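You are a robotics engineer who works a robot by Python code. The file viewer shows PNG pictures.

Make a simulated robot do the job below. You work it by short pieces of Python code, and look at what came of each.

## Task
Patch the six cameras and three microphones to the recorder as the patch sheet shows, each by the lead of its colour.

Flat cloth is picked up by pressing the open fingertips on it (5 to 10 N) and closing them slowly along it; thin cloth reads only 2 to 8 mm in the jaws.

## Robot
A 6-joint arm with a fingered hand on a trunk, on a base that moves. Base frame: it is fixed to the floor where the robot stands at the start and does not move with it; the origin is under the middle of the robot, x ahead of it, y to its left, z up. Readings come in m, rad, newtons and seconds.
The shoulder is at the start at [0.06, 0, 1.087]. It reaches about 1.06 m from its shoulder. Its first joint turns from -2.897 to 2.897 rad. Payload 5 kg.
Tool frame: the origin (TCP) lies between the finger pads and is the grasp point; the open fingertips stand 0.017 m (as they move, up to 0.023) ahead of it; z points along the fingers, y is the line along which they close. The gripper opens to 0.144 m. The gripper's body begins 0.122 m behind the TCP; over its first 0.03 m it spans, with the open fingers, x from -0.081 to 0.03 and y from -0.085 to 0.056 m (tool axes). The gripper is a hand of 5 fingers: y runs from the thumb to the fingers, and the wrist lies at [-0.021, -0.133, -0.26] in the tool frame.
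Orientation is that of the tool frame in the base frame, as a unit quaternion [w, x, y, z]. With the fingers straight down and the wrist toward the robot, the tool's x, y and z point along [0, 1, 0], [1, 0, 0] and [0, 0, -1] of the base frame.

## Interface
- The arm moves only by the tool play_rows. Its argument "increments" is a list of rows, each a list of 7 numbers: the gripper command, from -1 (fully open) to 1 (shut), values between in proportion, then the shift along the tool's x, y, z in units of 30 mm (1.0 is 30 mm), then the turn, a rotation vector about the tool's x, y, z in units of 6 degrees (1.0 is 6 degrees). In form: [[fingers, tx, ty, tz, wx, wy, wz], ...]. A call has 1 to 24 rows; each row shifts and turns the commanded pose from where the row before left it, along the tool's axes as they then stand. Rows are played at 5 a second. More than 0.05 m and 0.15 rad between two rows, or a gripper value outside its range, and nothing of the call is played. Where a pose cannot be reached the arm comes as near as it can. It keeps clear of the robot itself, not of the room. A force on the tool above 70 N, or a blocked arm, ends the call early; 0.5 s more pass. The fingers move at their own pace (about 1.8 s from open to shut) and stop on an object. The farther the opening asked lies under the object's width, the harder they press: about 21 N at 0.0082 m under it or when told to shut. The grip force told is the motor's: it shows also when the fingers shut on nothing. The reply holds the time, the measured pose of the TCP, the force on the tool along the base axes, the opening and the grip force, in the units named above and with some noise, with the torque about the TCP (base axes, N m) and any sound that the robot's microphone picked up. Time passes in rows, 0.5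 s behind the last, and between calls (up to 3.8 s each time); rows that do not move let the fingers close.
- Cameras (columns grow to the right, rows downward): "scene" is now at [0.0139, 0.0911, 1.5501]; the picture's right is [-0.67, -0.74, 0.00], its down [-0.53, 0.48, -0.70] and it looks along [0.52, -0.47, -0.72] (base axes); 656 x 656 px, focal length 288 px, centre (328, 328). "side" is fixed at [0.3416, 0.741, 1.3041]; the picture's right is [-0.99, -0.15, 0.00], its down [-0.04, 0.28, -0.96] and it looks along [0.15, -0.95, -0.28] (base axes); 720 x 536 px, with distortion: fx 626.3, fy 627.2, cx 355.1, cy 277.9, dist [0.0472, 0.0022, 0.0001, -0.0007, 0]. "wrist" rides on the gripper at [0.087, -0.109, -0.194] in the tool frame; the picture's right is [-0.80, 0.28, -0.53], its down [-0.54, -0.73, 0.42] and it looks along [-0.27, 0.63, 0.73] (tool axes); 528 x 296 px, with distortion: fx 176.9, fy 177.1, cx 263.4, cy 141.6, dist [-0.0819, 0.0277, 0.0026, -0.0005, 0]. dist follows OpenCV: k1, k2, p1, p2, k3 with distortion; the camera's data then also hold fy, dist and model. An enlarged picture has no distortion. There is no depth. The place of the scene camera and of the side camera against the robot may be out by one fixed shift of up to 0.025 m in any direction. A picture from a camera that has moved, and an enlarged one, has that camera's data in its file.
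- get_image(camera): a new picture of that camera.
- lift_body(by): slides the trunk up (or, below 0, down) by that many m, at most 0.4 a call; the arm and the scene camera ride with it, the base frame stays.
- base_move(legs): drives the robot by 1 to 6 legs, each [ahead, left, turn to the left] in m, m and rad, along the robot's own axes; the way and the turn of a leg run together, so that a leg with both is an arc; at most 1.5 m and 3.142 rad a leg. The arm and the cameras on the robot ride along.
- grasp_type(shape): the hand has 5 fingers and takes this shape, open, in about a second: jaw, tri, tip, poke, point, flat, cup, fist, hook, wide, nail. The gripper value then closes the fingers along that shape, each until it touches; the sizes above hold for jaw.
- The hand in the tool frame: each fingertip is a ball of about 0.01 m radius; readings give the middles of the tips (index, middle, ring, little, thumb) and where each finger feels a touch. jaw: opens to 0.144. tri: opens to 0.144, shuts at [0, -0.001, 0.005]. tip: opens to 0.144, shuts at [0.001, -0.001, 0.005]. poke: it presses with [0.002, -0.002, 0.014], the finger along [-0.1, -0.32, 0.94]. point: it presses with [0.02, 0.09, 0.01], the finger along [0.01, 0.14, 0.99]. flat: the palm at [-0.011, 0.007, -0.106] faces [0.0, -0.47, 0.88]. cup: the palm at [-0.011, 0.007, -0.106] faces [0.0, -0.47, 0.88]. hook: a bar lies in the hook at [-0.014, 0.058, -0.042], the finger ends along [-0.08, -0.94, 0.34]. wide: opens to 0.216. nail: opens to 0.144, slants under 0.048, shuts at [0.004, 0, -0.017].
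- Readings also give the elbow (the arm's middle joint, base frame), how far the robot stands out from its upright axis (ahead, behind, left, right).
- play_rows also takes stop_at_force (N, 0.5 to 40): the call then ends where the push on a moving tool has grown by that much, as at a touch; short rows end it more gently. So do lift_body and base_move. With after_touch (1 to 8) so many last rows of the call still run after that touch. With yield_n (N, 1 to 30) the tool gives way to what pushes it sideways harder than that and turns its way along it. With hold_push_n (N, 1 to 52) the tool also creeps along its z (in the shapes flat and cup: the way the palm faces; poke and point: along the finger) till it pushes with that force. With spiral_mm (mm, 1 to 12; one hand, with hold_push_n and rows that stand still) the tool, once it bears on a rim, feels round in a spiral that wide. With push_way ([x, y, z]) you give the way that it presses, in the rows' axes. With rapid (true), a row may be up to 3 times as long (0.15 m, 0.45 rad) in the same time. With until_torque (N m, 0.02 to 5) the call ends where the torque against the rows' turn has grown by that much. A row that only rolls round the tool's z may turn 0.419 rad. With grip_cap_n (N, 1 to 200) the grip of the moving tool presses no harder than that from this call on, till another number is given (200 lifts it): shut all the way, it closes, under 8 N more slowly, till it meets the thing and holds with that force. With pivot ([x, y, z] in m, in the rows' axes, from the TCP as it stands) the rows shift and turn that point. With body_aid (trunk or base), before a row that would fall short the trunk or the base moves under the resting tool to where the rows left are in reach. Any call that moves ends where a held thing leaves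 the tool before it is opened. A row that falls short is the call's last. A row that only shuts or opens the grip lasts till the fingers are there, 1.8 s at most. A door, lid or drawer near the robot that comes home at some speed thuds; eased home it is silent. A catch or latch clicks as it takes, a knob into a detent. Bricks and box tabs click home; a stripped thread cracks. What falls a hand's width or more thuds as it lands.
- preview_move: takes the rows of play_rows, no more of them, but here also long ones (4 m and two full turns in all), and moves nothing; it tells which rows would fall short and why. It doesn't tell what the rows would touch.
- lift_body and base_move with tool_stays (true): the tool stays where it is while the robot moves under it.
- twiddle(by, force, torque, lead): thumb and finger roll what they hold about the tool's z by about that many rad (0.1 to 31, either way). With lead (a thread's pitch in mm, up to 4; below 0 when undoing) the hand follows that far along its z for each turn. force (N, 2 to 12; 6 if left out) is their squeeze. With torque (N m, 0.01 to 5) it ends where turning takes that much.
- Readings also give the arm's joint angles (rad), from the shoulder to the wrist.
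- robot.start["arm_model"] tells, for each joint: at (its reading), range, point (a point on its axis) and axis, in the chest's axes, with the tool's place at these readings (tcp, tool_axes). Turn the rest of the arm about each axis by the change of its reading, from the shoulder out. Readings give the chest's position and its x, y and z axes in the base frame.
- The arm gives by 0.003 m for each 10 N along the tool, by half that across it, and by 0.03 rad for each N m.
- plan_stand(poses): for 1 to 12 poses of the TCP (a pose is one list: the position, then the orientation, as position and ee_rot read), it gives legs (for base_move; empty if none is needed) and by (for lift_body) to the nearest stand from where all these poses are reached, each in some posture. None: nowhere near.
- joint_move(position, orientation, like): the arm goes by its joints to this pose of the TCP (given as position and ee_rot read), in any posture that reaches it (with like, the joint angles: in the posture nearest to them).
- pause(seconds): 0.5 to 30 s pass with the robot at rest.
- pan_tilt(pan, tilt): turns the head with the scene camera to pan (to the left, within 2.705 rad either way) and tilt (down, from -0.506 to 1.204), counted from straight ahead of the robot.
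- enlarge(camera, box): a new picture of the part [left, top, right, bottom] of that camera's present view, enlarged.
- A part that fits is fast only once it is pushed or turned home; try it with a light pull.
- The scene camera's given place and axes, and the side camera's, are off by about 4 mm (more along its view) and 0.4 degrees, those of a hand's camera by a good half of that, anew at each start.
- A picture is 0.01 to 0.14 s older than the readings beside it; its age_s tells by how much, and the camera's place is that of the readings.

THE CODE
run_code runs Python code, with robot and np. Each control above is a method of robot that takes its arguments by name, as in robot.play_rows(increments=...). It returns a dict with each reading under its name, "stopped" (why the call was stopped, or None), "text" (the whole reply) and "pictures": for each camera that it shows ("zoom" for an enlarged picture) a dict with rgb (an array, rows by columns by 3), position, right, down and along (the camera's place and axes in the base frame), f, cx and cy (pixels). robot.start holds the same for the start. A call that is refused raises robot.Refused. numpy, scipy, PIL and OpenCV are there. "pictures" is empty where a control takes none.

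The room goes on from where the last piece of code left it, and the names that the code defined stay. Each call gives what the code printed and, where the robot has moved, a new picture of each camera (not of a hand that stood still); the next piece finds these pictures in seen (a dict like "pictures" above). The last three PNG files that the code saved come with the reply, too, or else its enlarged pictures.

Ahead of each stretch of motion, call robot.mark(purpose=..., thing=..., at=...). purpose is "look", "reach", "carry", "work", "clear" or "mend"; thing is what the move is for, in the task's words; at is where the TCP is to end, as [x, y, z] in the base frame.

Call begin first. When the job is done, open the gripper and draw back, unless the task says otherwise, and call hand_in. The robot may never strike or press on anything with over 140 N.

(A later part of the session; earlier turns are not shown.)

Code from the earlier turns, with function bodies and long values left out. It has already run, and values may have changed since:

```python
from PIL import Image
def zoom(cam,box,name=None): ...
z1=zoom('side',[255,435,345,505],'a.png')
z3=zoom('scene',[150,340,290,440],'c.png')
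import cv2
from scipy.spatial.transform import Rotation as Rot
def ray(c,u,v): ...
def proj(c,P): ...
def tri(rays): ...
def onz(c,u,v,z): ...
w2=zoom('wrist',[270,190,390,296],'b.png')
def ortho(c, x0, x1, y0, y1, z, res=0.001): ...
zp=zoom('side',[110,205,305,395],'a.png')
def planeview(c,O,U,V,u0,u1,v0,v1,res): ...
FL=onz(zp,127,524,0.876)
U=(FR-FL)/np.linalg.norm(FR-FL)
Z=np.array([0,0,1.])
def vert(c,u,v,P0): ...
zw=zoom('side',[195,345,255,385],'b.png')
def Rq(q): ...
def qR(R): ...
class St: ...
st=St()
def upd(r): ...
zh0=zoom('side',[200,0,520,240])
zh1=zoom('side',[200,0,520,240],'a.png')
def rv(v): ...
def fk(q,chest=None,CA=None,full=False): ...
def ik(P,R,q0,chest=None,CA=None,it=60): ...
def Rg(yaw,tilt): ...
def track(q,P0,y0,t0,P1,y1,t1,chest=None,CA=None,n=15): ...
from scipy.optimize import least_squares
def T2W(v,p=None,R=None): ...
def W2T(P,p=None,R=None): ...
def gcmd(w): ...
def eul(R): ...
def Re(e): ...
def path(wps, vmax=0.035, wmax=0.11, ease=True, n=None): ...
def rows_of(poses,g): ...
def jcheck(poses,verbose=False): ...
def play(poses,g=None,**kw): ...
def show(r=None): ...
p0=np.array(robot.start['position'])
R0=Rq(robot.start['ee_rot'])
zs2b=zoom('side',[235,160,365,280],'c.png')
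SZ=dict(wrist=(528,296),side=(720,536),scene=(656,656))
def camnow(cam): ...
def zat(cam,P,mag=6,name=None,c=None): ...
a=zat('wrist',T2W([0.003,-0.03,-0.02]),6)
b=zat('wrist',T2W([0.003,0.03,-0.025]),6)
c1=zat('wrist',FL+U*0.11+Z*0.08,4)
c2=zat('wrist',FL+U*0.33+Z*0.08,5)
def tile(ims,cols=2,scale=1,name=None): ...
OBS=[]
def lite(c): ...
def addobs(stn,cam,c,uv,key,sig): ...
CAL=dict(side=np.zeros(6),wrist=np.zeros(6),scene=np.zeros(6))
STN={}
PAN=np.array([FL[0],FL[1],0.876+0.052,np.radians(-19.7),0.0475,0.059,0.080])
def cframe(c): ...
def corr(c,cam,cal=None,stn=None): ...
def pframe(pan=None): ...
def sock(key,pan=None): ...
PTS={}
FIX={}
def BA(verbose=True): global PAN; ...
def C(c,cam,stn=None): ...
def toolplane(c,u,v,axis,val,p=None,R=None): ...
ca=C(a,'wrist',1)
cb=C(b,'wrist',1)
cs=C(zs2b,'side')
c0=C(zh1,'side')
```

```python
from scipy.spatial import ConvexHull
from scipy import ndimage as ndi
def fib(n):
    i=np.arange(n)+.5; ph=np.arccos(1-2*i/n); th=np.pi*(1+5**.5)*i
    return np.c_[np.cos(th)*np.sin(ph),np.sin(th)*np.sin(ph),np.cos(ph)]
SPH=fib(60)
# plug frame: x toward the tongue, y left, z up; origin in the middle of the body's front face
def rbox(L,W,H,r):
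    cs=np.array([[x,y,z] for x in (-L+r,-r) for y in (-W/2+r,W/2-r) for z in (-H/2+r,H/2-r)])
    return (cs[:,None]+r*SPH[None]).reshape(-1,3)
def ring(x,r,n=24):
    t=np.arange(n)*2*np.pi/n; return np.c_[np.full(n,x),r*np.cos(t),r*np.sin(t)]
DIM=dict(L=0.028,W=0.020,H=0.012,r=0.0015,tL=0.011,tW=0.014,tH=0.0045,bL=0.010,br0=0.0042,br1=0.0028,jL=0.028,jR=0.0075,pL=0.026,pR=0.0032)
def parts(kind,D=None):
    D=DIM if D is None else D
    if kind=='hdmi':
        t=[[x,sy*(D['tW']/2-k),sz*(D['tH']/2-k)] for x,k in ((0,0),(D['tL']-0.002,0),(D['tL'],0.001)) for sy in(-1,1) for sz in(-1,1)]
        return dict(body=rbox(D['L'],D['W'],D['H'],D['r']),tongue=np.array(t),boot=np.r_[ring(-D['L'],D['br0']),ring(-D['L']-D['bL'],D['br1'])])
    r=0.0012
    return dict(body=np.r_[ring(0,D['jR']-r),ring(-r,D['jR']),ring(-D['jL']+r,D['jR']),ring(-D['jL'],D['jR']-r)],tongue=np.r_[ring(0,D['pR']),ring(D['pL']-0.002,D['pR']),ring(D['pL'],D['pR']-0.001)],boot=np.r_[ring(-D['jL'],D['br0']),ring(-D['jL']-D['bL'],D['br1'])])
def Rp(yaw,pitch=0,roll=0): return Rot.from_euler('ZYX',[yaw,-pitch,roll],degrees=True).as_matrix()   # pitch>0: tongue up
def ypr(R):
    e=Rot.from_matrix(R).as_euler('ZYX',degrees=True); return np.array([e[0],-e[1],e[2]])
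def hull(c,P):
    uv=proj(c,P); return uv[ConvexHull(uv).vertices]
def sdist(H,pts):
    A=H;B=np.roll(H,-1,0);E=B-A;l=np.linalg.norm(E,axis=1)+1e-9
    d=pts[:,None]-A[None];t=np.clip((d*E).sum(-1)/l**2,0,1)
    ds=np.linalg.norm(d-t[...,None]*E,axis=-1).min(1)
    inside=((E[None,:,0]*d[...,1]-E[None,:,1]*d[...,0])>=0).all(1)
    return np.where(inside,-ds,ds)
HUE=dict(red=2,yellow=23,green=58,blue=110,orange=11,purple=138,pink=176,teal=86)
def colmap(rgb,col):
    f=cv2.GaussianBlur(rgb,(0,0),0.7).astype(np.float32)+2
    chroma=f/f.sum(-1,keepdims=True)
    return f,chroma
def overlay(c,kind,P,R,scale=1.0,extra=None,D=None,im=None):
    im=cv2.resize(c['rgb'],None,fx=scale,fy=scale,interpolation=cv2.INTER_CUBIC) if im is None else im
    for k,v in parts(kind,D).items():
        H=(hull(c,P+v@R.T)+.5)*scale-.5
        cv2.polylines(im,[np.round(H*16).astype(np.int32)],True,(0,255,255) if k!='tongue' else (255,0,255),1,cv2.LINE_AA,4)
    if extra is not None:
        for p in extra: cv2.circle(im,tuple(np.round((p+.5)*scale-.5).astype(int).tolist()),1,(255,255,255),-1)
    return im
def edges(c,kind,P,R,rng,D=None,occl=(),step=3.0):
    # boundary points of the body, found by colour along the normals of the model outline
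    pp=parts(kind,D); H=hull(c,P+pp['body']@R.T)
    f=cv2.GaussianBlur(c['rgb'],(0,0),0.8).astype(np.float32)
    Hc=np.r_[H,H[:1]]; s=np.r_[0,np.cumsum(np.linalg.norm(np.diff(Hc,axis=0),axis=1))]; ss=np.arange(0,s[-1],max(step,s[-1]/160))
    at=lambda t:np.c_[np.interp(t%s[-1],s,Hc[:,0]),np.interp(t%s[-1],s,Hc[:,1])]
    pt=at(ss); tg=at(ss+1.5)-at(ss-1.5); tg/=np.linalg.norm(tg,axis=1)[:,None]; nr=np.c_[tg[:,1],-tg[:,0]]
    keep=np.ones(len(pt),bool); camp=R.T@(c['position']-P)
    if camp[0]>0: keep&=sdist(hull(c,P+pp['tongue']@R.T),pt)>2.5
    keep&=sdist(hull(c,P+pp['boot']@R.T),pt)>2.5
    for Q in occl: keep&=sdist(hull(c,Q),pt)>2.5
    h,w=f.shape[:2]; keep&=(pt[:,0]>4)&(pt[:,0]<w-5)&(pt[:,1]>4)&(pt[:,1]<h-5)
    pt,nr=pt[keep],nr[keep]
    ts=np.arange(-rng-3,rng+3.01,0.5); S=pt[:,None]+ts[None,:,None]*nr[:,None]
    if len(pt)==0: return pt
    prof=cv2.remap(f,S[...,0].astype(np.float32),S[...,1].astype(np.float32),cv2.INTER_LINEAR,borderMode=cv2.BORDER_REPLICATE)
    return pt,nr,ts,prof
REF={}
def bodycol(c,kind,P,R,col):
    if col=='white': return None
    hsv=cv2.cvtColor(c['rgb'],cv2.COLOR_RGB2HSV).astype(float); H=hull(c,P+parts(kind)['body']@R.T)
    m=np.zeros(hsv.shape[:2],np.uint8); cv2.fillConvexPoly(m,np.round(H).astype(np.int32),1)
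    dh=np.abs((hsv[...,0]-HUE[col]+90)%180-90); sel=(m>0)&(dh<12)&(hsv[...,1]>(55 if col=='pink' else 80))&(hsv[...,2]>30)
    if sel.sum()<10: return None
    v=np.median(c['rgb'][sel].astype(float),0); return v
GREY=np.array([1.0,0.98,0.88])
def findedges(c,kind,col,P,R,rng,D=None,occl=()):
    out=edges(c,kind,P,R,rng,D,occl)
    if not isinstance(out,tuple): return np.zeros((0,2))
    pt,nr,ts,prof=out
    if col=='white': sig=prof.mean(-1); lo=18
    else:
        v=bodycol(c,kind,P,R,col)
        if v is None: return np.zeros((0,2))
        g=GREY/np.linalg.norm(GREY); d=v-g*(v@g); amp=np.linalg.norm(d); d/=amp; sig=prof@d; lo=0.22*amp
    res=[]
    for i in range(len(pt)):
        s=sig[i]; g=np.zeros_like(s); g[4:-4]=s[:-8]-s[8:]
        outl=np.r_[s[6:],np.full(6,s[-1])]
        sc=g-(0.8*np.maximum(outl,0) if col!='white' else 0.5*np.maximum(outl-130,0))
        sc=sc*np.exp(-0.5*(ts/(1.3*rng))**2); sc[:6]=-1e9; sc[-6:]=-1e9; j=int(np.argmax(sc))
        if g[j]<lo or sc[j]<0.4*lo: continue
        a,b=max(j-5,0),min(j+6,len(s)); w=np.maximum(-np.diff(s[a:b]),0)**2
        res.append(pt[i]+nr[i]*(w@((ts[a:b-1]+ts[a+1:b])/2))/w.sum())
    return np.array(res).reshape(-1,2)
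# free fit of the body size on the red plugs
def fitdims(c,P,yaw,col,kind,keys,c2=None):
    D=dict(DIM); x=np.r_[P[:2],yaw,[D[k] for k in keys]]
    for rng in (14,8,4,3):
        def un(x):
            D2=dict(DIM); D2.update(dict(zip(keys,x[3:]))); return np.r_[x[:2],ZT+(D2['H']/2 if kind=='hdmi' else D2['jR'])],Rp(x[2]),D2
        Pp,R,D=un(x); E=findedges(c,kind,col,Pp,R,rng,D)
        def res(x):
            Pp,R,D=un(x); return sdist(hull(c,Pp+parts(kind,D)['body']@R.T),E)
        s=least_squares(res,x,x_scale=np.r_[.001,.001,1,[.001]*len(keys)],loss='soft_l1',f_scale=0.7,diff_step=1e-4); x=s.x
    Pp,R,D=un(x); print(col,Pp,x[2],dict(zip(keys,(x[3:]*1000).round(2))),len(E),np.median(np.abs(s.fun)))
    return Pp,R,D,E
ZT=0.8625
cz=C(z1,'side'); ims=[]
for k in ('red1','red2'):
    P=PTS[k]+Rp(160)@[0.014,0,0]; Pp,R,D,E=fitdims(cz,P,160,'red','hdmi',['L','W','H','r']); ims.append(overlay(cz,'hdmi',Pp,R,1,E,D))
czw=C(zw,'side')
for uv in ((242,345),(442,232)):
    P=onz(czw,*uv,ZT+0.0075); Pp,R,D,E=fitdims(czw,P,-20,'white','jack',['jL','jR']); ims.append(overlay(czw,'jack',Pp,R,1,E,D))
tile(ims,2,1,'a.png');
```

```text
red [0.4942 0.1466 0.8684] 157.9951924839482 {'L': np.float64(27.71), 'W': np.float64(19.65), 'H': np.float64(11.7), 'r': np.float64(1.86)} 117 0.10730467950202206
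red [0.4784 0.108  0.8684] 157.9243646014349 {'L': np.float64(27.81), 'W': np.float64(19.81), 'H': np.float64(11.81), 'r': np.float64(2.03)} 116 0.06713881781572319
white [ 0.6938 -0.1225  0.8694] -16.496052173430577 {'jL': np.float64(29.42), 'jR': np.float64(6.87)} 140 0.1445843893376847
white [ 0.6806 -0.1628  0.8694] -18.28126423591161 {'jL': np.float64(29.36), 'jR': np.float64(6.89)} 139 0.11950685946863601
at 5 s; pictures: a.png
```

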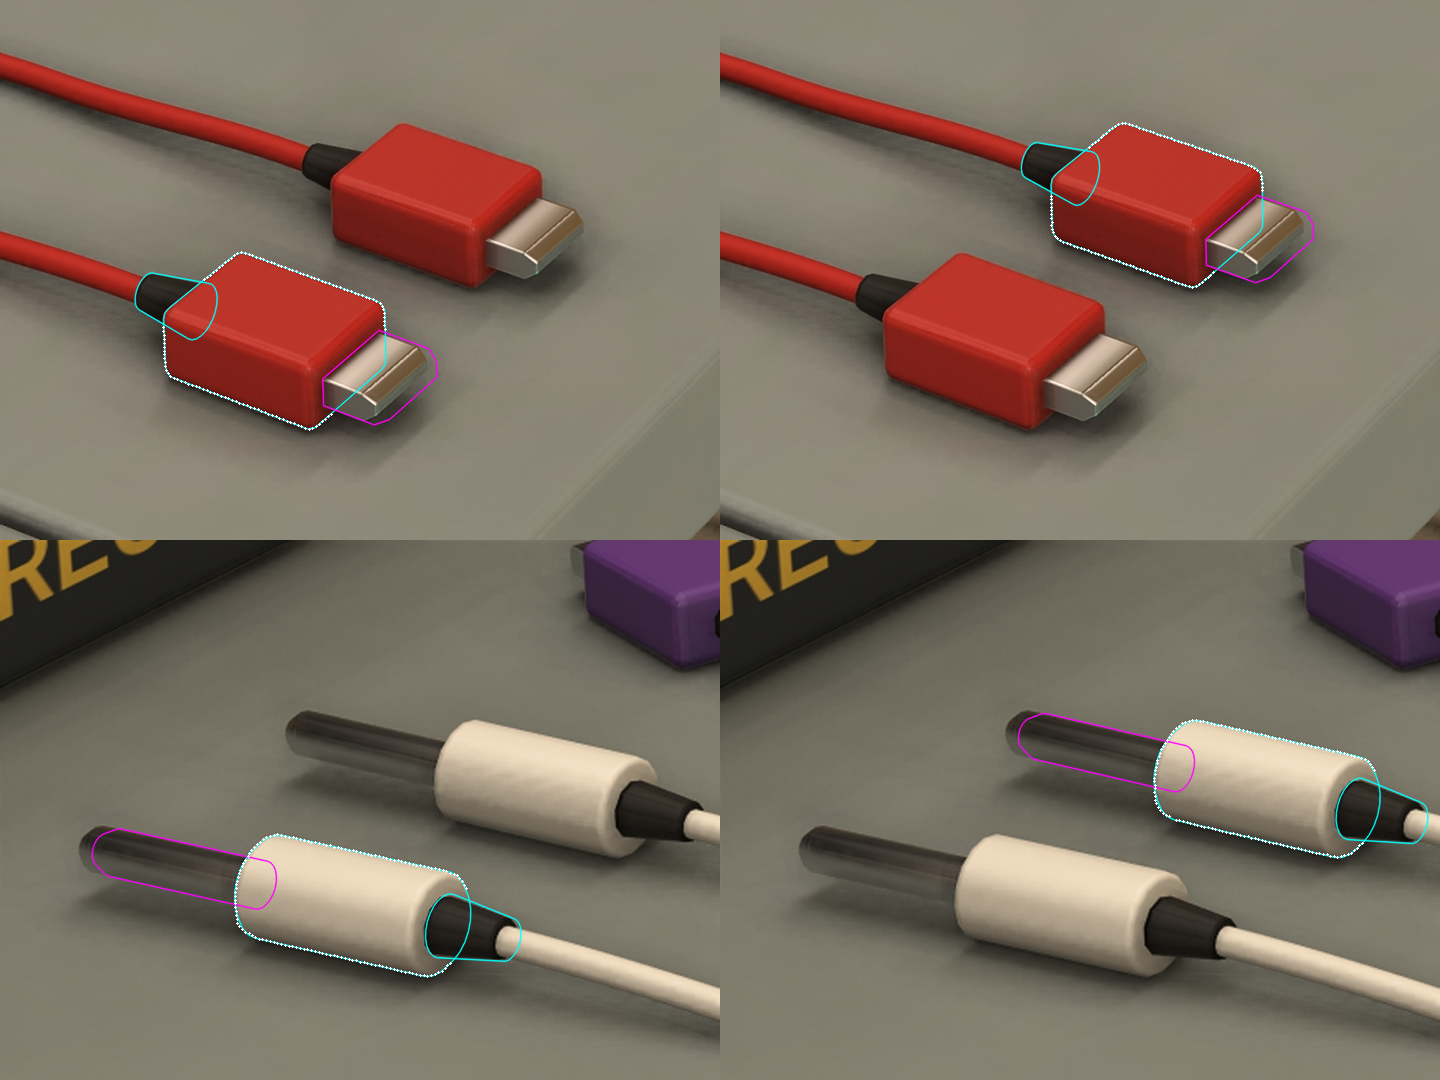

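```python
DIM.update(L=0.028,W=0.020,H=0.012,r=0.002,tL=0.010,tW=0.0139,tH=0.0045,jL=0.030,jR=0.007,pL=0.029,br0=0.004,br1=0.0026)
KIND=dict(red='hdmi',yellow='hdmi',green='hdmi',blue='hdmi',orange='hdmi',purple='hdmi',white='jack',pink='jack',teal='jack')
def bl(kind): return DIM['L'] if kind=='hdmi' else DIM['jL']
def hh(kind): return DIM['H']/2 if kind=='hdmi' else DIM['jR']
def socktemplate(key,res):
    n=8; us=(np.arange(int(0.028/res)*n)+.5)/n*res; us-=us.mean(); UU,VV=np.meshgrid(us,us)
    if int(key[1])<=6: T=((np.abs(UU)<0.01145)&(np.abs(VV)<0.0072))&~((np.abs(UU)<0.0072)&(np.abs(VV)<0.0027))
    else: rr=np.hypot(UU,VV); T=(rr<0.0116)&(rr>0.0036)
    T=cv2.resize(T.astype(np.float32),None,fx=1/n,fy=1/n,interpolation=cv2.INTER_AREA)
    T=cv2.GaussianBlur(T,(0,0),0.0005/res)
    if int(key[1])<=6: k=int(0.004/res); T=T[k:-k]
    return T
def findsock(c,key,search=0.005,res=0.0002):
    u,n=pframe(); O=sock(key); T=socktemplate(key,res); m=int(search/res); h,w=T.shape[0]+2*m,T.shape[1]+2*m
    us=(np.arange(w)-(w-1)/2)*res; vs=-(np.arange(h)-(h-1)/2)*res; UU,VV=np.meshgrid(us,vs)
    uv=proj(c,O+UU[...,None]*u+VV[...,None]*Z).astype(np.float32)
    cu=uv[h//2-35:h//2+35,w//2-60:w//2+60]
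    if cu.min()<0 or cu[...,0].max()>c['rgb'].shape[1] or cu[...,1].max()>c['rgb'].shape[0]: return None
    im=cv2.remap(c['rgb'],uv[...,0],uv[...,1],cv2.INTER_CUBIC); g=im.astype(np.float32).mean(-1); g=np.minimum(g,np.percentile(g,88))
    M=cv2.matchTemplate(g,T,cv2.TM_CCOEFF_NORMED); j,i=np.unravel_index(M.argmax(),M.shape)
    if min(i,j)==0 or max(i,j)==2*m: return None
    di=(M[j,i-1]-M[j,i+1])/(2*(M[j,i-1]-2*M[j,i]+M[j,i+1])); dj=(M[j-1,i]-M[j+1,i])/(2*(M[j-1,i]-2*M[j,i]+M[j+1,i]))
    du,dv=(i+di-m)*res,-(j+dj-m)*res
    return proj(c,O+du*u+dv*Z),M.max(),np.array([du,dv]),im
SK=['L%d'%i for i in range(1,10)]+['U%d'%i for i in range(1,10)]
def obssocks(cam,stn,keys=SK,mag=6,thr=0.85,search=0.004,quiet=False):
    c0=camnow(cam); W,H=SZ[cam]; out=[]
    for k in keys:
        if (sock(k)-c0['position'])@c0['along']<0.03: continue
        uv=proj(C(c0,cam),sock(k))
        if not(8<uv[0]<W-8 and 8<uv[1]<H-8): continue
        z=zat(cam,sock(k),mag,c=C(c0,cam)); f=findsock(C(z,cam),k,search)
        if f is None: continue
        out.append('%s %.2f (%.1f,%.1f)'%(k,f[1],*(f[2]*1000)))
        if f[1]>thr: addobs(stn,cam,z,f[0],k,0.0003)
    if not quiet: print(cam,stn,' | '.join(out))
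def fit1(c,col,P,yaw,rngs=(12,6,3,3),occl=(),h=None):
    # plug flat on the table, one view; returns P (front face middle), yaw
    kind=KIND[col]; x=np.r_[P[:2],yaw]; body=parts(kind)['body']; z=ZT+hh(kind) if h is None else h
    for rng in rngs:
        E=findedges(c,kind,col,np.r_[x[:2],z],Rp(x[2]),rng,None,occl)
        if len(E)<12: return None
        s=least_squares(lambda x:sdist(hull(c,np.r_[x[:2],z]+body@Rp(x[2]).T),E),x,x_scale=[.001,.001,2],loss='cauchy',f_scale=max(0.5,rng/6),diff_step=None); x=s.x
    return np.r_[x[:2],z],x[2],E,np.median(np.abs(s.fun))
def blob(c,col,Pc,rad=0.03):
    hsv=cv2.cvtColor(cv2.GaussianBlur(c['rgb'],(0,0),1),cv2.COLOR_RGB2HSV).astype(float)
    if col=='white': m=(hsv[...,2]>150)&(hsv[...,1]<70)
    else: m=(np.abs((hsv[...,0]-HUE[col]+90)%180-90)<(6 if col in('red','orange','pink','yellow') else 12))&(hsv[...,1]>(60 if col=='pink' else 100))&(hsv[...,2]>35)
    ppm=c['f']/((Pc-c['position'])@c['along']); k=max(3,int(0.0065*ppm))|1
    m=cv2.morphologyEx(m.astype(np.uint8),cv2.MORPH_OPEN,cv2.getStructuringElement(cv2.MORPH_ELLIPSE,(k,k)))
    n,lab,stt,cen=cv2.connectedComponentsWithStats(m)
    if n<2: return None
    d=np.linalg.norm(cen[1:]-proj(c,Pc),axis=1); j=d.argmin()
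    return cen[1+j] if d[j]<rad*ppm else None
# plug list: centre of the body and yaw
PG={}
for n,(x,y,f) in dict(red1=(0.512,0.134,158),red2=(0.4975,0.095,158),white1=(0.688,-0.13,-18),white2=(0.673,-0.172,-18),purple1=(0.68,-0.24,-50),purple2=(0.652,-0.272,-50),green1=(0.603,-0.44,-90),green2=(0.563,-0.44,-90),yellow1=(0.47,-0.46,-120),yellow2=(0.432,-0.44,-120),pink1=(0.488,-0.26,-95),pink2=(0.445,-0.255,-95),orange1=(0.455,-0.53,2),orange2=(0.46,-0.572,2),teal1=(0.485,-0.72,-60),teal2=(0.45,-0.745,-60),blue1=(0.315,-0.785,-92),blue2=(0.273,-0.78,-92)).items():
    PG[n]=[np.array([x-0.006,y+0.010,ZT+hh(KIND[n[:-1]])]),f]
def locate(cam,name,stn=None,mag=6,useblob=True,occl=(),c0=None):
    col=name[:-1]; kind=KIND[col]; Pc,yaw=PG[name]; c0=camnow(cam) if c0 is None else c0
    z=zat(cam,Pc,mag,c=C(c0,cam)); c=C(z,cam,stn)
    if useblob:
        b=blob(c,col,Pc)
        if b is not None: Pc=onz(c,*b,ZT+hh(kind))
    f=fit1(c,col,Pc+Rp(yaw)@[bl(kind)/2,0,0],yaw,(10,6,3,3) if cam=='side' else (6,4,3,2),occl)
    if f is None: return None
    P,yaw,E,e=f; Pc=P-Rp(yaw)@[bl(kind)/2,0,0]
    return dict(z=z,c=c,Pc=Pc,P=P,yaw=yaw,E=E,e=e,uv=proj(c,Pc),kind=kind)
def crop(f,size=300,mm=0.075,R=None):
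    c=f['c']; ppm=c['f']/((f['Pc']-c['position'])@c['along']); sc=size/(mm*ppm)
    im=overlay(c,f['kind'],f['P'],Rp(f['yaw']) if R is None else R,sc,None); uv=(proj(c,f['Pc'])+.5)*sc-.5
    return cv2.getRectSubPix(im,(size,size),(float(round(uv[0]))+.5,float(round(uv[1]))+.5))
OBS[:]=[o for o in OBS if o[4] not in SK]
obssocks('side',0); obssocks('wrist',1)
ims=[];FS={}
for n in PG:
    f=locate('side',n)
    if f: FS[n]=f; PG[n]=[f['Pc'],f['yaw']]; print(n,f['Pc'],round(f['yaw'],1),len(f['E']),round(f['e'],2)); ims.append(crop(f,240))
tile(ims,6,1,'a.png');
```

```text
side 0 L1 0.91 (0.2,-0.1) | L2 0.92 (0.2,-0.1) | L3 0.94 (0.0,-0.2) | L4 0.93 (-0.1,-0.3) | L5 0.92 (-0.2,-0.4) | L6 0.94 (-0.1,-0.6) | L7 0.97 (-0.1,-0.5) | L8 0.97 (0.0,-0.7) | L9 0.97 (0.1,-0.8) | U1 0.94 (0.4,-0.2) | U2 0.93 (0.3,-0.3) | U3 0.94 (0.3,-0.4) | U4 0.94 (0.2,-0.4) | U5 0.93 (0.1,-0.5) | U6 0.94 (0.0,-0.6) | U7 0.20 (0.4,-0.1)
wrist 1 L1 0.96 (0.8,-0.4) | L2 0.95 (0.7,-0.3) | L3 0.97 (0.7,-0.3) | L4 0.96 (0.5,-0.2) | L5 0.96 (0.5,-0.3) | L6 0.96 (0.4,-0.2) | L7 0.98 (0.5,0.0) | L8 0.98 (0.5,-0.1) | L9 0.97 (0.5,-0.2) | U1 0.96 (0.7,0.0) | U2 0.94 (0.6,-0.0) | U3 0.97 (0.5,-0.0) | U4 0.96 (0.4,0.1) | U5 0.96 (0.3,0.1) | U6 0.95 (0.0,0.0) | U7 0.98 (0.3,-0.1) | U8 0.98 (0.3,-0.2) | U9 0.98 (0.2,-0.0)
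red1 [0.507  0.1416 0.8685] 156.3 117 0.65
red2 [0.4912 0.103  0.8685] 156.5 112 0.56
white1 [ 0.6792 -0.1179  0.8695] -17.7 90 0.5
white2 [ 0.6663 -0.1578  0.8695] -19.3 86 0.41
purple1 [ 0.6701 -0.2309  0.8685] -43.1 87 0.3
purple2 [ 0.647  -0.265   0.8685] -45.2 84 0.42
green1 [ 0.5964 -0.4303  0.8685] -89.4 67 0.31
green2 [ 0.5553 -0.4287  0.8685] -92.9 69 0.26
yellow1 [ 0.462  -0.4517  0.8685] -115.5 73 0.36
yellow2 [ 0.4264 -0.4303  0.8685] -117.7 74 0.3
pink1 [ 0.482  -0.2459  0.8695] -98.1 69 0.55
pink2 [ 0.4392 -0.2383  0.8695] -99.3 70 0.59
orange1 [ 0.4478 -0.5358  0.8685] 7.4 12 0.22
orange2 [ 0.4477 -0.5355  0.8685] 7.4 12 0.14
teal1 [ 0.4771 -0.7119  0.8695] -61.2 50 0.85
teal2 [ 0.4417 -0.7341  0.8695] -61.2 50 0.8
blue1 [ 0.3146 -0.7831  0.8685] -100.5 19 0.51
blue2 [ 0.2749 -0.7746  0.8685] -94.7 18 0.43
at 5 s; pictures: a.png
```

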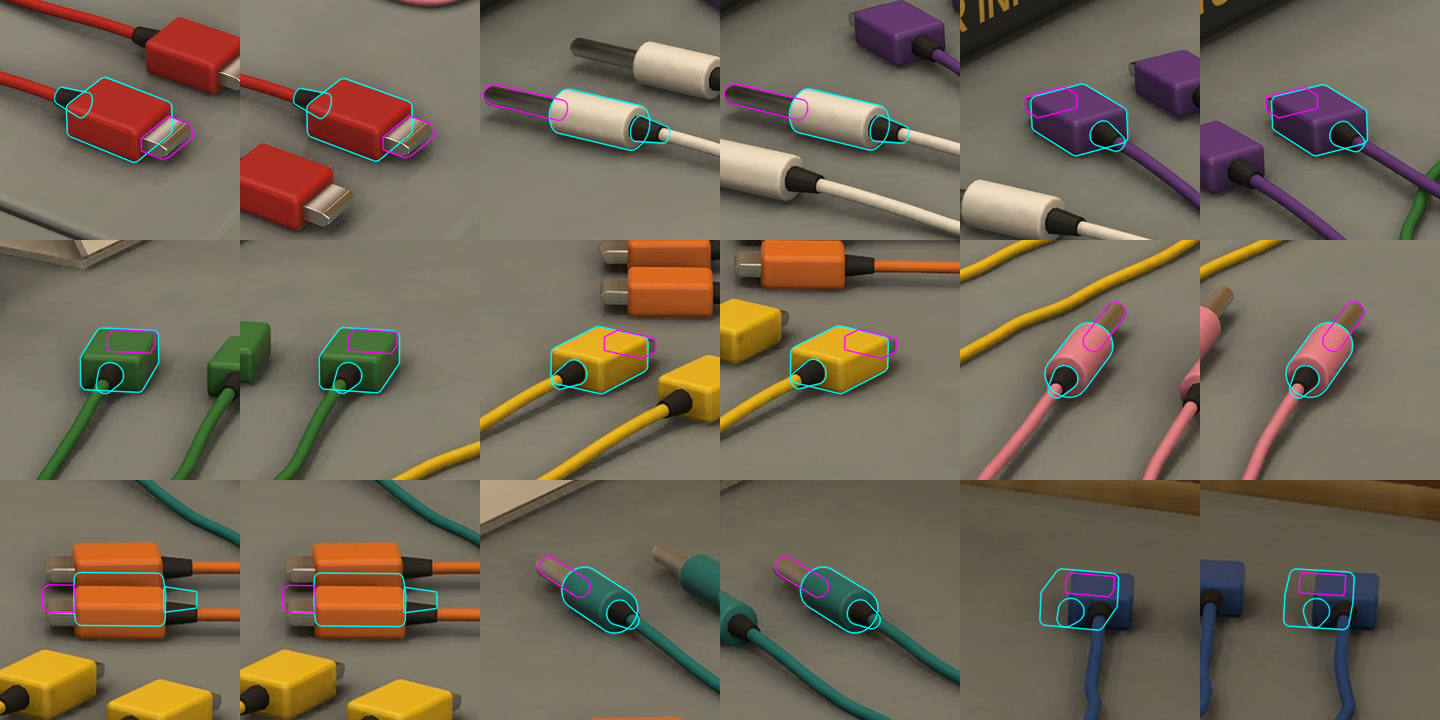

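```python
def BA(verbose=True,showstn=False):
    global PAN,ZT
    stns=sorted({o[0] for o in OBS if o[1]=='wrist'}); keys=sorted(PTS); NB=26
    x0=np.r_[CAL['side'],CAL['wrist'],CAL['scene'],PAN,ZT,np.concatenate([STN.get(s,np.zeros(6)) for s in stns]),np.concatenate([PTS[k] for k in keys]) if keys else []]
    def unpack(x):
        cal=dict(side=x[0:6],wrist=x[6:12],scene=x[12:18]);pan=x[18:25]
        sn={s:x[NB+6*i:NB+6+6*i] for i,s in enumerate(stns)};o=NB+6*len(stns)
        return cal,pan,sn,{k:x[o+3*i:o+3*i+3] for i,k in enumerate(keys)}
    groups={}
    for i,o in enumerate(OBS): groups.setdefault((o[0],o[1],tuple(o[2]['position']),tuple(o[2]['along'])),[]).append(i)
    nrm=np.zeros((len(OBS),2)); sig=np.array([o[5] for o in OBS])[:,None]
    for i,o in enumerate(OBS):
        _,d=ray(o[2],*o[3]); d=cframe(o[2]).T@d; nrm[i]=d[:2]/d[2]
    M0={g:cframe(OBS[idx[0]][2]) for g,idx in groups.items()}
    hs={k:hh(KIND[k.split(':')[1][:-1]]) for k in keys if k.startswith('p:')}
    def res(x,det=False):
        cal,pan,sn,pts=unpack(x); mm=np.zeros((len(OBS),2)); allp=dict(FIX); allp.update(pts); allp.update({k:sock(k,pan) for k in SK})
        Rc={k:rv(cal[k][3:]) for k in cal}
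        for g,idx in groups.items():
            cam=g[1]; M=M0[g]; pos=np.array(g[2])+(M@cal[cam][:3] if cam=='wrist' else cal[cam][:3]); M=M@Rc[cam]
            if cam=='wrist': pos=pos+sn[g[0]][:3]; M=rv(sn[g[0]][3:])@M
            d=(np.array([allp[OBS[i][4]] for i in idx])-pos)@M; mm[idx]=d[:,:2]-nrm[idx]*d[:,2:]
        if det: return mm*1000
        pr=[cal['side'][:3]/0.015,cal['side'][3:]/0.006,cal['wrist'][:3]/0.0025,cal['wrist'][3:]/0.004,cal['scene'][:3]/0.015,cal['scene'][3:]/0.006,(cal['side'][:3]-cal['scene'][:3])/0.007]
        for s in stns: pr+=[sn[s][:3]/0.0006,sn[s][3:]/0.0015]
        pr.append(np.array([(pts[k][2]-x[25]-h)/0.0003 for k,h in hs.items()]))
        for fn in EXTRA: pr.append(np.atleast_1d(fn(pan,x[25])))
        return np.r_[(mm/sig).ravel(),np.concatenate(pr)]
    s=least_squares(res,x0,x_scale=0.001,loss='soft_l1',f_scale=2.0,max_nfev=25)
    cal,pan,sn,pts=unpack(s.x); CAL.update(cal); PAN=pan.copy(); STN.update(sn); PTS.update(pts); ZT=float(s.x[25])
    mm=res(s.x,True); cov=np.linalg.pinv(s.jac.T@s.jac); sd_=np.sqrt(np.diag(cov))
    if verbose:
        print('cost',round(s.cost,1),'n',len(OBS))
        for i,k in enumerate(['side','wrist','scene']): print(k,(CAL[k]*1000).round(1),'+-',(sd_[6*i:6*i+6]*1000).round(1))
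        print('PAN',PAN,round(np.degrees(PAN[3]),2),'ZT',round(ZT,4),'+-',(sd_[18:26]*1000).round(2))
        for s_ in (stns if showstn else stns[-2:]): print(' stn',s_,(sn[s_]*1000).round(1))
        for o,e in zip(OBS,mm):
            if np.linalg.norm(e)>2.5*o[5]*1000: print('  ',o[0],o[1],o[4],e.round(1))
EXTRA=[]
OBS[:]=[o for o in OBS if o[4] not in('red1','red2')]; PTS.clear()
def addplug(stn,cam,n,f,sig=0.0004,ver=''):
    k='p:'+n+':'+ver; PTS.setdefault(k,f['Pc'].copy()); addobs(stn,cam,f['z'],f['uv'],k,sig)
for n in FS:
    if n[:-1] not in('orange','blue'): addplug(0,'side',n,FS[n])
ims=[]
for n in ['white1','white2','purple1','purple2','green1','green2','red2','red1']:
    f=locate('wrist',n,1)
    if f and len(f['E'])>30: print(n,f['Pc'],round(f['yaw'],1),len(f['E']),round(f['e'],2)); ims.append(crop(f,240)); addplug(1,'wrist',n,f)
def locin(z,cam,n,stn=None):
    col=n[:-1];kind=KIND[col];Pc,yaw=PG[n];c=C(z,cam,stn);b=blob(c,col,Pc,0.02)
    if b is None: return None
    Pc=onz(c,*b,ZT+hh(kind)); f=fit1(c,col,Pc+Rp(yaw)@[bl(kind)/2,0,0],yaw,(4,3,2))
    if f is None: return None
    P,yaw,E,e=f; Pc=P-Rp(yaw)@[bl(kind)/2,0,0]
    return dict(z=z,c=c,Pc=Pc,P=P,yaw=yaw,E=E,e=e,uv=proj(c,Pc),kind=kind)
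for n in ['purple2','green1','green2','yellow1','yellow2','pink1','pink2']:
    f=locin(w2,'wrist',n,0)
    if f: print('w0',n,f['Pc'],round(f['yaw'],1),len(f['E']),round(f['e'],2)); ims.append(crop(f,240)); addplug(0,'wrist',n,f,0.001)
for n in ['red1','red2']:
    f=locate('scene',n); print('sc',n,f['Pc'],round(f['yaw'],1),len(f['E']),round(f['e'],2)); ims.append(crop(f,240)); addplug(1,'scene',n,f)
tile(ims,6,1,'a.png'); BA()
```

```text
white1 [ 0.6811 -0.1255  0.8695] -16.1 59 0.14
white2 [ 0.6681 -0.1656  0.8695] -17.7 56 0.43
purple1 [ 0.6723 -0.2383  0.8685] -42.5 58 0.26
purple2 [ 0.6492 -0.2725  0.8685] -45.4 54 0.36
green1 [ 0.599  -0.4387  0.8685] -89.6 43 0.39
green2 [ 0.5578 -0.4375  0.8685] -94.1 42 0.33
red2 [0.4923 0.0956 0.8685] 158.0 57 0.17
w0 purple2 [ 0.6447 -0.2712  0.8685] -52.5 15 0.19
w0 green1 [ 0.5969 -0.4365  0.8685] -87.5 15 0.41
w0 green2 [ 0.5548 -0.4353  0.8685] -88.8 15 0.17
w0 yellow2 [ 0.4256 -0.4394  0.8685] -115.4 20 0.22
w0 pink1 [ 0.4808 -0.2539  0.8695] -98.7 14 0.06
w0 pink2 [ 0.4377 -0.2468  0.8695] -99.8 14 0.09
sc red1 [0.5076 0.1441 0.8685] 158.6 57 0.13
sc red2 [0.4923 0.1051 0.8685] 158.8 56 0.17
cost 7.7 n 66
side [ -5.8   7.1 -13.7   1.1   0.   -2.6] +- [1.8 3.7 1.2 0.9 2.5 1.5]
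wrist [-0.6  2.1  2.1 -2.2 -0.8 -0.8] +- [1.  1.1 1.4 1.9 1.9 2.4]
scene [ -7.5   1.5 -13.5  -0.4   4.1  -0.4] +- [5.  4.5 5.6 5.  5.3 5.5]
PAN [ 0.798  -0.0936  0.914  -0.3319  0.0482  0.0603  0.0802] -19.01 ZT 0.8588 +- [1.69 1.57 1.95 3.11 0.26 0.45 0.43 2.07]
 stn 0 [ 0.1  0.   0.1 -0.7 -0.7 -0.2]
 stn 1 [-0.   0.1 -0.3  1.  -0.6  0.4]
at 5 s; pictures: a.png
```

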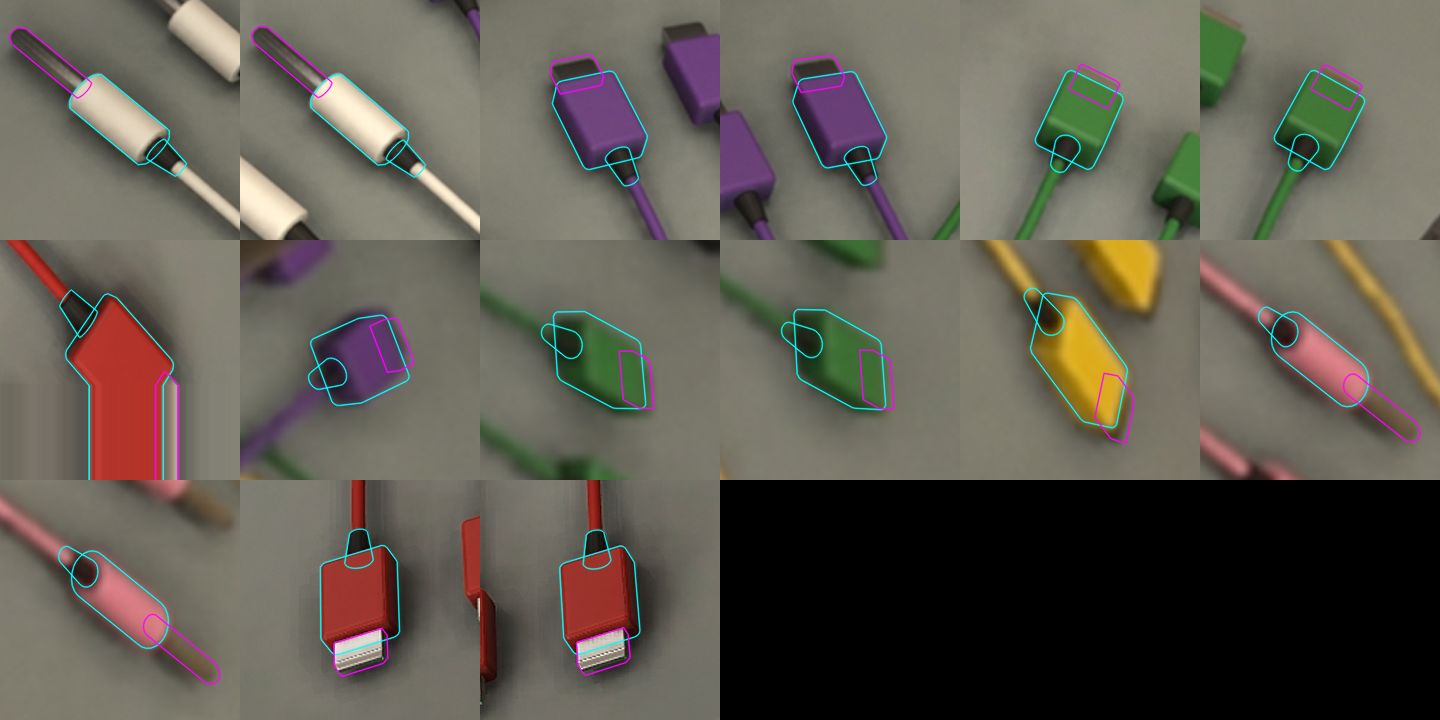

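```python
EXTRA[:]=[lambda pan,zt:[(pan[4]-0.048)/0.00005,(pan[5]-0.060)/0.0001,(pan[6]-0.080)/0.0001]]
BA()
for k in PTS: PG[k.split(':')[1]][0]=PTS[k].copy()
PINCH=np.array([0.001,-0.001,0.005])
def tcp_for(Ppinch,e): return np.array(Ppinch)-Re(e)@PINCH
Pc,yaw=PG['purple1']; yaw=-42.8; print(Pc)
e=[yaw,30,0]
hov=tcp_for(Pc+Rp(yaw)@[-0.012,0,0.045],e)
robot.mark(purpose='reach',thing='purple lead, first plug',at=list(Pc))
upd(robot.grasp_type(shape='tip')); show()
poses=path([(hov+[-0.02,0.04,0.06],[-33,27,0]),(hov,e)],vmax=0.04,wmax=0.125); print(jcheck(poses))
gs=np.minimum(np.linspace(-0.6,gcmd(0.026)+0.3,len(poses)),gcmd(0.026))
r=play(poses,gs); show(); print(r['fingertips'])
```

```text
cost 8.0 n 66
side [ -5.6   4.9 -13.9   0.9  -0.3  -2.4] +- [1.8 1.6 1.1 0.8 2.5 1.5]
wrist [-0.4  2.1  2.5 -2.3 -0.9 -1. ] +- [1.  1.1 1.4 1.8 1.9 2.4]
scene [ -6.9   0.8 -13.6  -0.5   3.3  -0.4] +- [4.9 4.2 5.6 5.  5.1 5.5]
PAN [ 0.7971 -0.0931  0.9149 -0.3322  0.048   0.06    0.08  ] -19.03 ZT 0.8598 +- [0.99 1.36 1.25 2.94 0.05 0.1  0.09 1.25]
 stn 0 [ 0.1  0.   0.1 -0.6 -0.8  0. ]
 stn 1 [-0.   0.1 -0.3  1.2 -0.5  0.2]
[ 0.6721 -0.2404  0.8658]
t 6.0 p [ 0.5694 -0.0316  1.0687] eul [ 0.1  14.01  0.1 ] dp(mm) [-0.6 -1.6 -1.3] F [-0.3, 0.5, -0.3] T [-0.02, 0.02, -0.01] open 0.1433 ff 0.1
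  tips [0.0004, 0.0805, 0.004] [0.0009, -0.0808, 0.0029] q [-0.234  0.009  0.     1.962 -1.15   1.436  1.756] chest [0.0013 0.0012 1.0863]
{'n': 9, 'maxstep': np.float64(0.12), 'err': np.float64(0.0), 'q': array([ 0.0552,  0.6129,  0.    ,  1.627 , -1.2868,  1.4116,  2.5082])}
t 8.3 p [ 0.6591 -0.2305  0.9118] eul [-42.73  30.18  -0.15] dp(mm) [-1.   0.2 -2.8] F [-0.3, -0.5, 0.2] T [-0.03, 0.02, -0.01] open 0.0304 ff 0.0
  tips [0.0015, 0.0154, 0.0042] [0.0003, -0.0237, 0.003] q [ 0.054  0.613  0.     1.637 -1.292  1.407  2.519] chest [0.0023 0.001  1.0876]
   joints allow a turn about the tool's z of : [1.396, -1.745]
[[0.0015, 0.0154, 0.0042], [-0.0125, -0.0051, -0.0695], [-0.0352, -0.0105, -0.0807], [-0.0519, -0.0108, -0.0886], [0.0003, -0.0237, 0.003]]
at 8 s; pictures: scene, wrist, side
```

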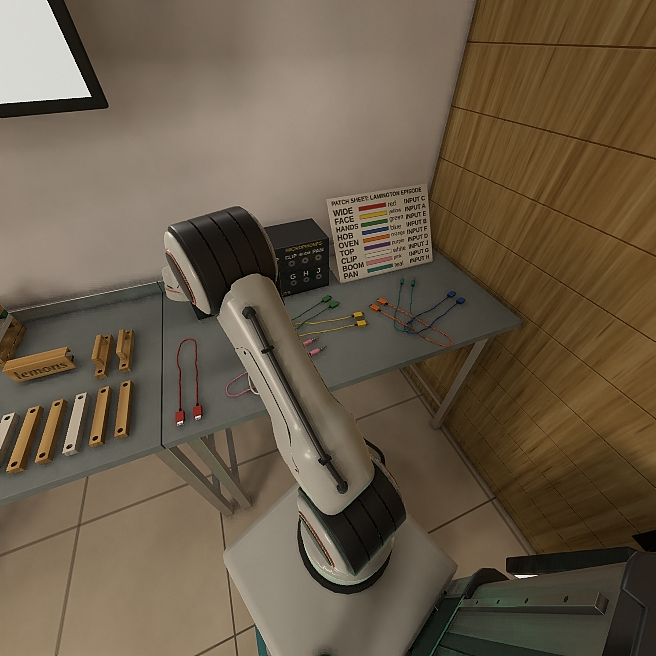

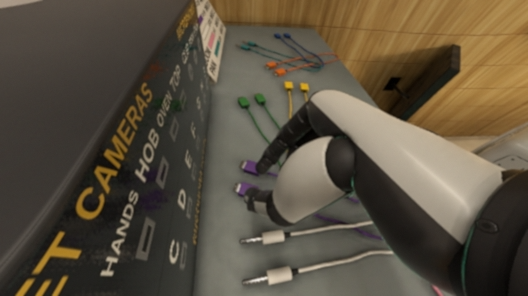

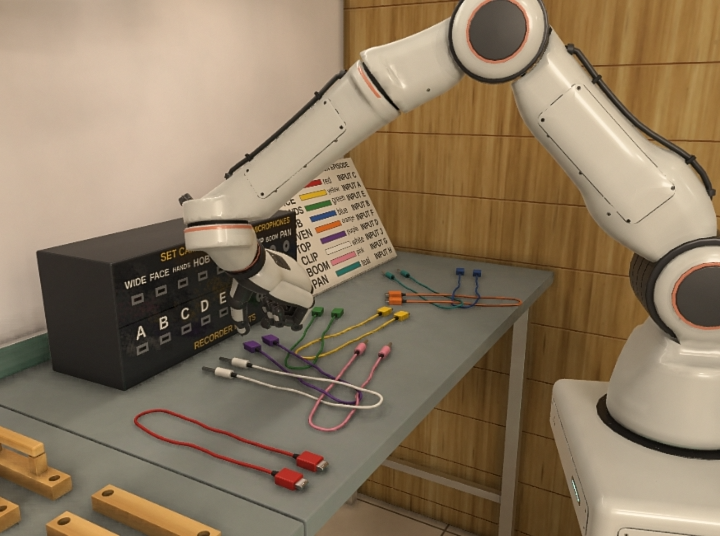

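```python
upd(robot.pause(seconds=0.5)); show()
st.stn=2
za=zat('wrist',T2W(PINCH),4); zb=zat('side',T2W([0,0,-0.03]),5); zsheet=zoom('scene',[320,175,440,295],'b.png')
tile([cv2.resize(za['rgb'],None,fx=1.8,fy=1.8,interpolation=cv2.INTER_CUBIC),zb],2,1,'a.png')
obssocks('wrist',2,mag=4); obssocks('scene',2)
ims=[]
for n in ['white1','white2','purple1','purple2','green1','green2','yellow1','yellow2']:
    f=locate('wrist',n,2)
    if f and len(f['E'])>25: print(n,f['Pc'],PG[n][0],round(f['yaw'],1),len(f['E']),round(f['e'],2)); ims.append(crop(f,240)); FS[n+'w']=f
for n in ['green1','green2','yellow1','yellow2','orange1','orange2','teal1','teal2','blue1','blue2']:
    f=locate('scene',n)
    if f and len(f['E'])>15: print('sc',n,f['Pc'],PG[n][0],round(f['yaw'],1),len(f['E']),round(f['e'],2)); ims.append(crop(f,240)); FS[n+'s']=f
tile(ims,6,1,'c.png');
```

```text
t 8.9 p [ 0.6592 -0.2302  0.9115] eul [-42.55  30.06  -0.24] dp(mm) [-0.9  0.5 -3.1] F [-0.4, 0.3, 0.4] T [0.01, -0.01, 0.0] open 0.0247 ff 0.0
  tips [0.0009, 0.0219, 0.0056] [0.0, -0.0251, 0.0037] q [ 0.054  0.611  0.     1.637 -1.292  1.407  2.519] chest [0.0024 0.001  1.0876]
   mean force : [0.64, -0.23, -0.02]
wrist 2 L3 0.93 (0.4,3.0) | L4 0.92 (-0.5,3.3) | L5 0.92 (-1.6,3.5) | L6 0.91 (-2.6,3.8) | U3 0.91 (0.3,1.5) | U4 0.92 (-0.5,1.6) | U5 0.94 (-1.4,1.8) | U6 0.79 (-2.1,2.0) | U7 0.95 (-3.8,2.3)
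scene 2 L6 0.05 (-0.9,1.9) | L7 0.96 (-3.0,2.4) | L8 0.96 (-3.2,2.9) | L9 0.96 (-3.4,3.2) | U4 0.07 (1.5,-3.4) | U7 0.95 (-3.2,2.3) | U8 0.96 (-3.5,2.6) | U9 0.96 (-3.9,3.0)
white1 [ 0.6807 -0.1283  0.8668] [ 0.6811 -0.1272  0.8667] -16.2 100 0.09
white2 [ 0.6679 -0.1683  0.8668] [ 0.6681 -0.1674  0.8667] -17.9 89 0.43
purple1 [ 0.6726 -0.2411  0.8658] [ 0.6721 -0.2404  0.8658] -41.6 77 0.2
purple2 [ 0.6495 -0.2755  0.8658] [ 0.6488 -0.2747  0.8658] -43.3 84 0.3
green1 [ 0.5996 -0.442   0.8658] [ 0.5984 -0.4409  0.8658] -90.4 51 0.13
green2 [ 0.5584 -0.4409  0.8658] [ 0.5571 -0.4397  0.8658] -94.5 50 0.15
yellow1 [ 0.4642 -0.465   0.8658] [ 0.4635 -0.4637  0.8658] -118.3 55 0.22
yellow2 [ 0.4286 -0.4436  0.8658] [ 0.4276 -0.4425  0.8658] -119.6 55 0.18
sc green1 [ 0.6028 -0.441   0.8658] [ 0.5984 -0.4409  0.8658] -89.1 44 0.21
sc green2 [ 0.5615 -0.44    0.8658] [ 0.5571 -0.4397  0.8658] -93.1 47 0.16
sc yellow1 [ 0.468  -0.4647  0.8658] [ 0.4635 -0.4637  0.8658] -116.3 49 0.14
sc yellow2 [ 0.4319 -0.4435  0.8658] [ 0.4276 -0.4425  0.8658] -118.5 50 0.11
sc orange1 [ 0.453  -0.5361  0.8658] [ 0.4478 -0.5358  0.8685] 6.4 47 0.12
sc orange2 [ 0.453  -0.5361  0.8658] [ 0.4477 -0.5355  0.8685] 6.5 47 0.13
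sc teal1 [ 0.4851 -0.7283  0.8668] [ 0.479  -0.7253  0.8668] -58.6 33 0.37
sc teal2 [ 0.4497 -0.7512  0.8668] [ 0.4435 -0.7479  0.8668] -58.7 33 0.42
sc blue1 [ 0.3155 -0.8018  0.8658] [ 0.3146 -0.7831  0.8685] -90.4 44 0.17
sc blue2 [ 0.2738 -0.7946  0.8658] [ 0.2749 -0.7746  0.8685] -92.4 46 0.15
at 9 s; pictures: scene, wrist, side, b.png, a.png, c.png
```

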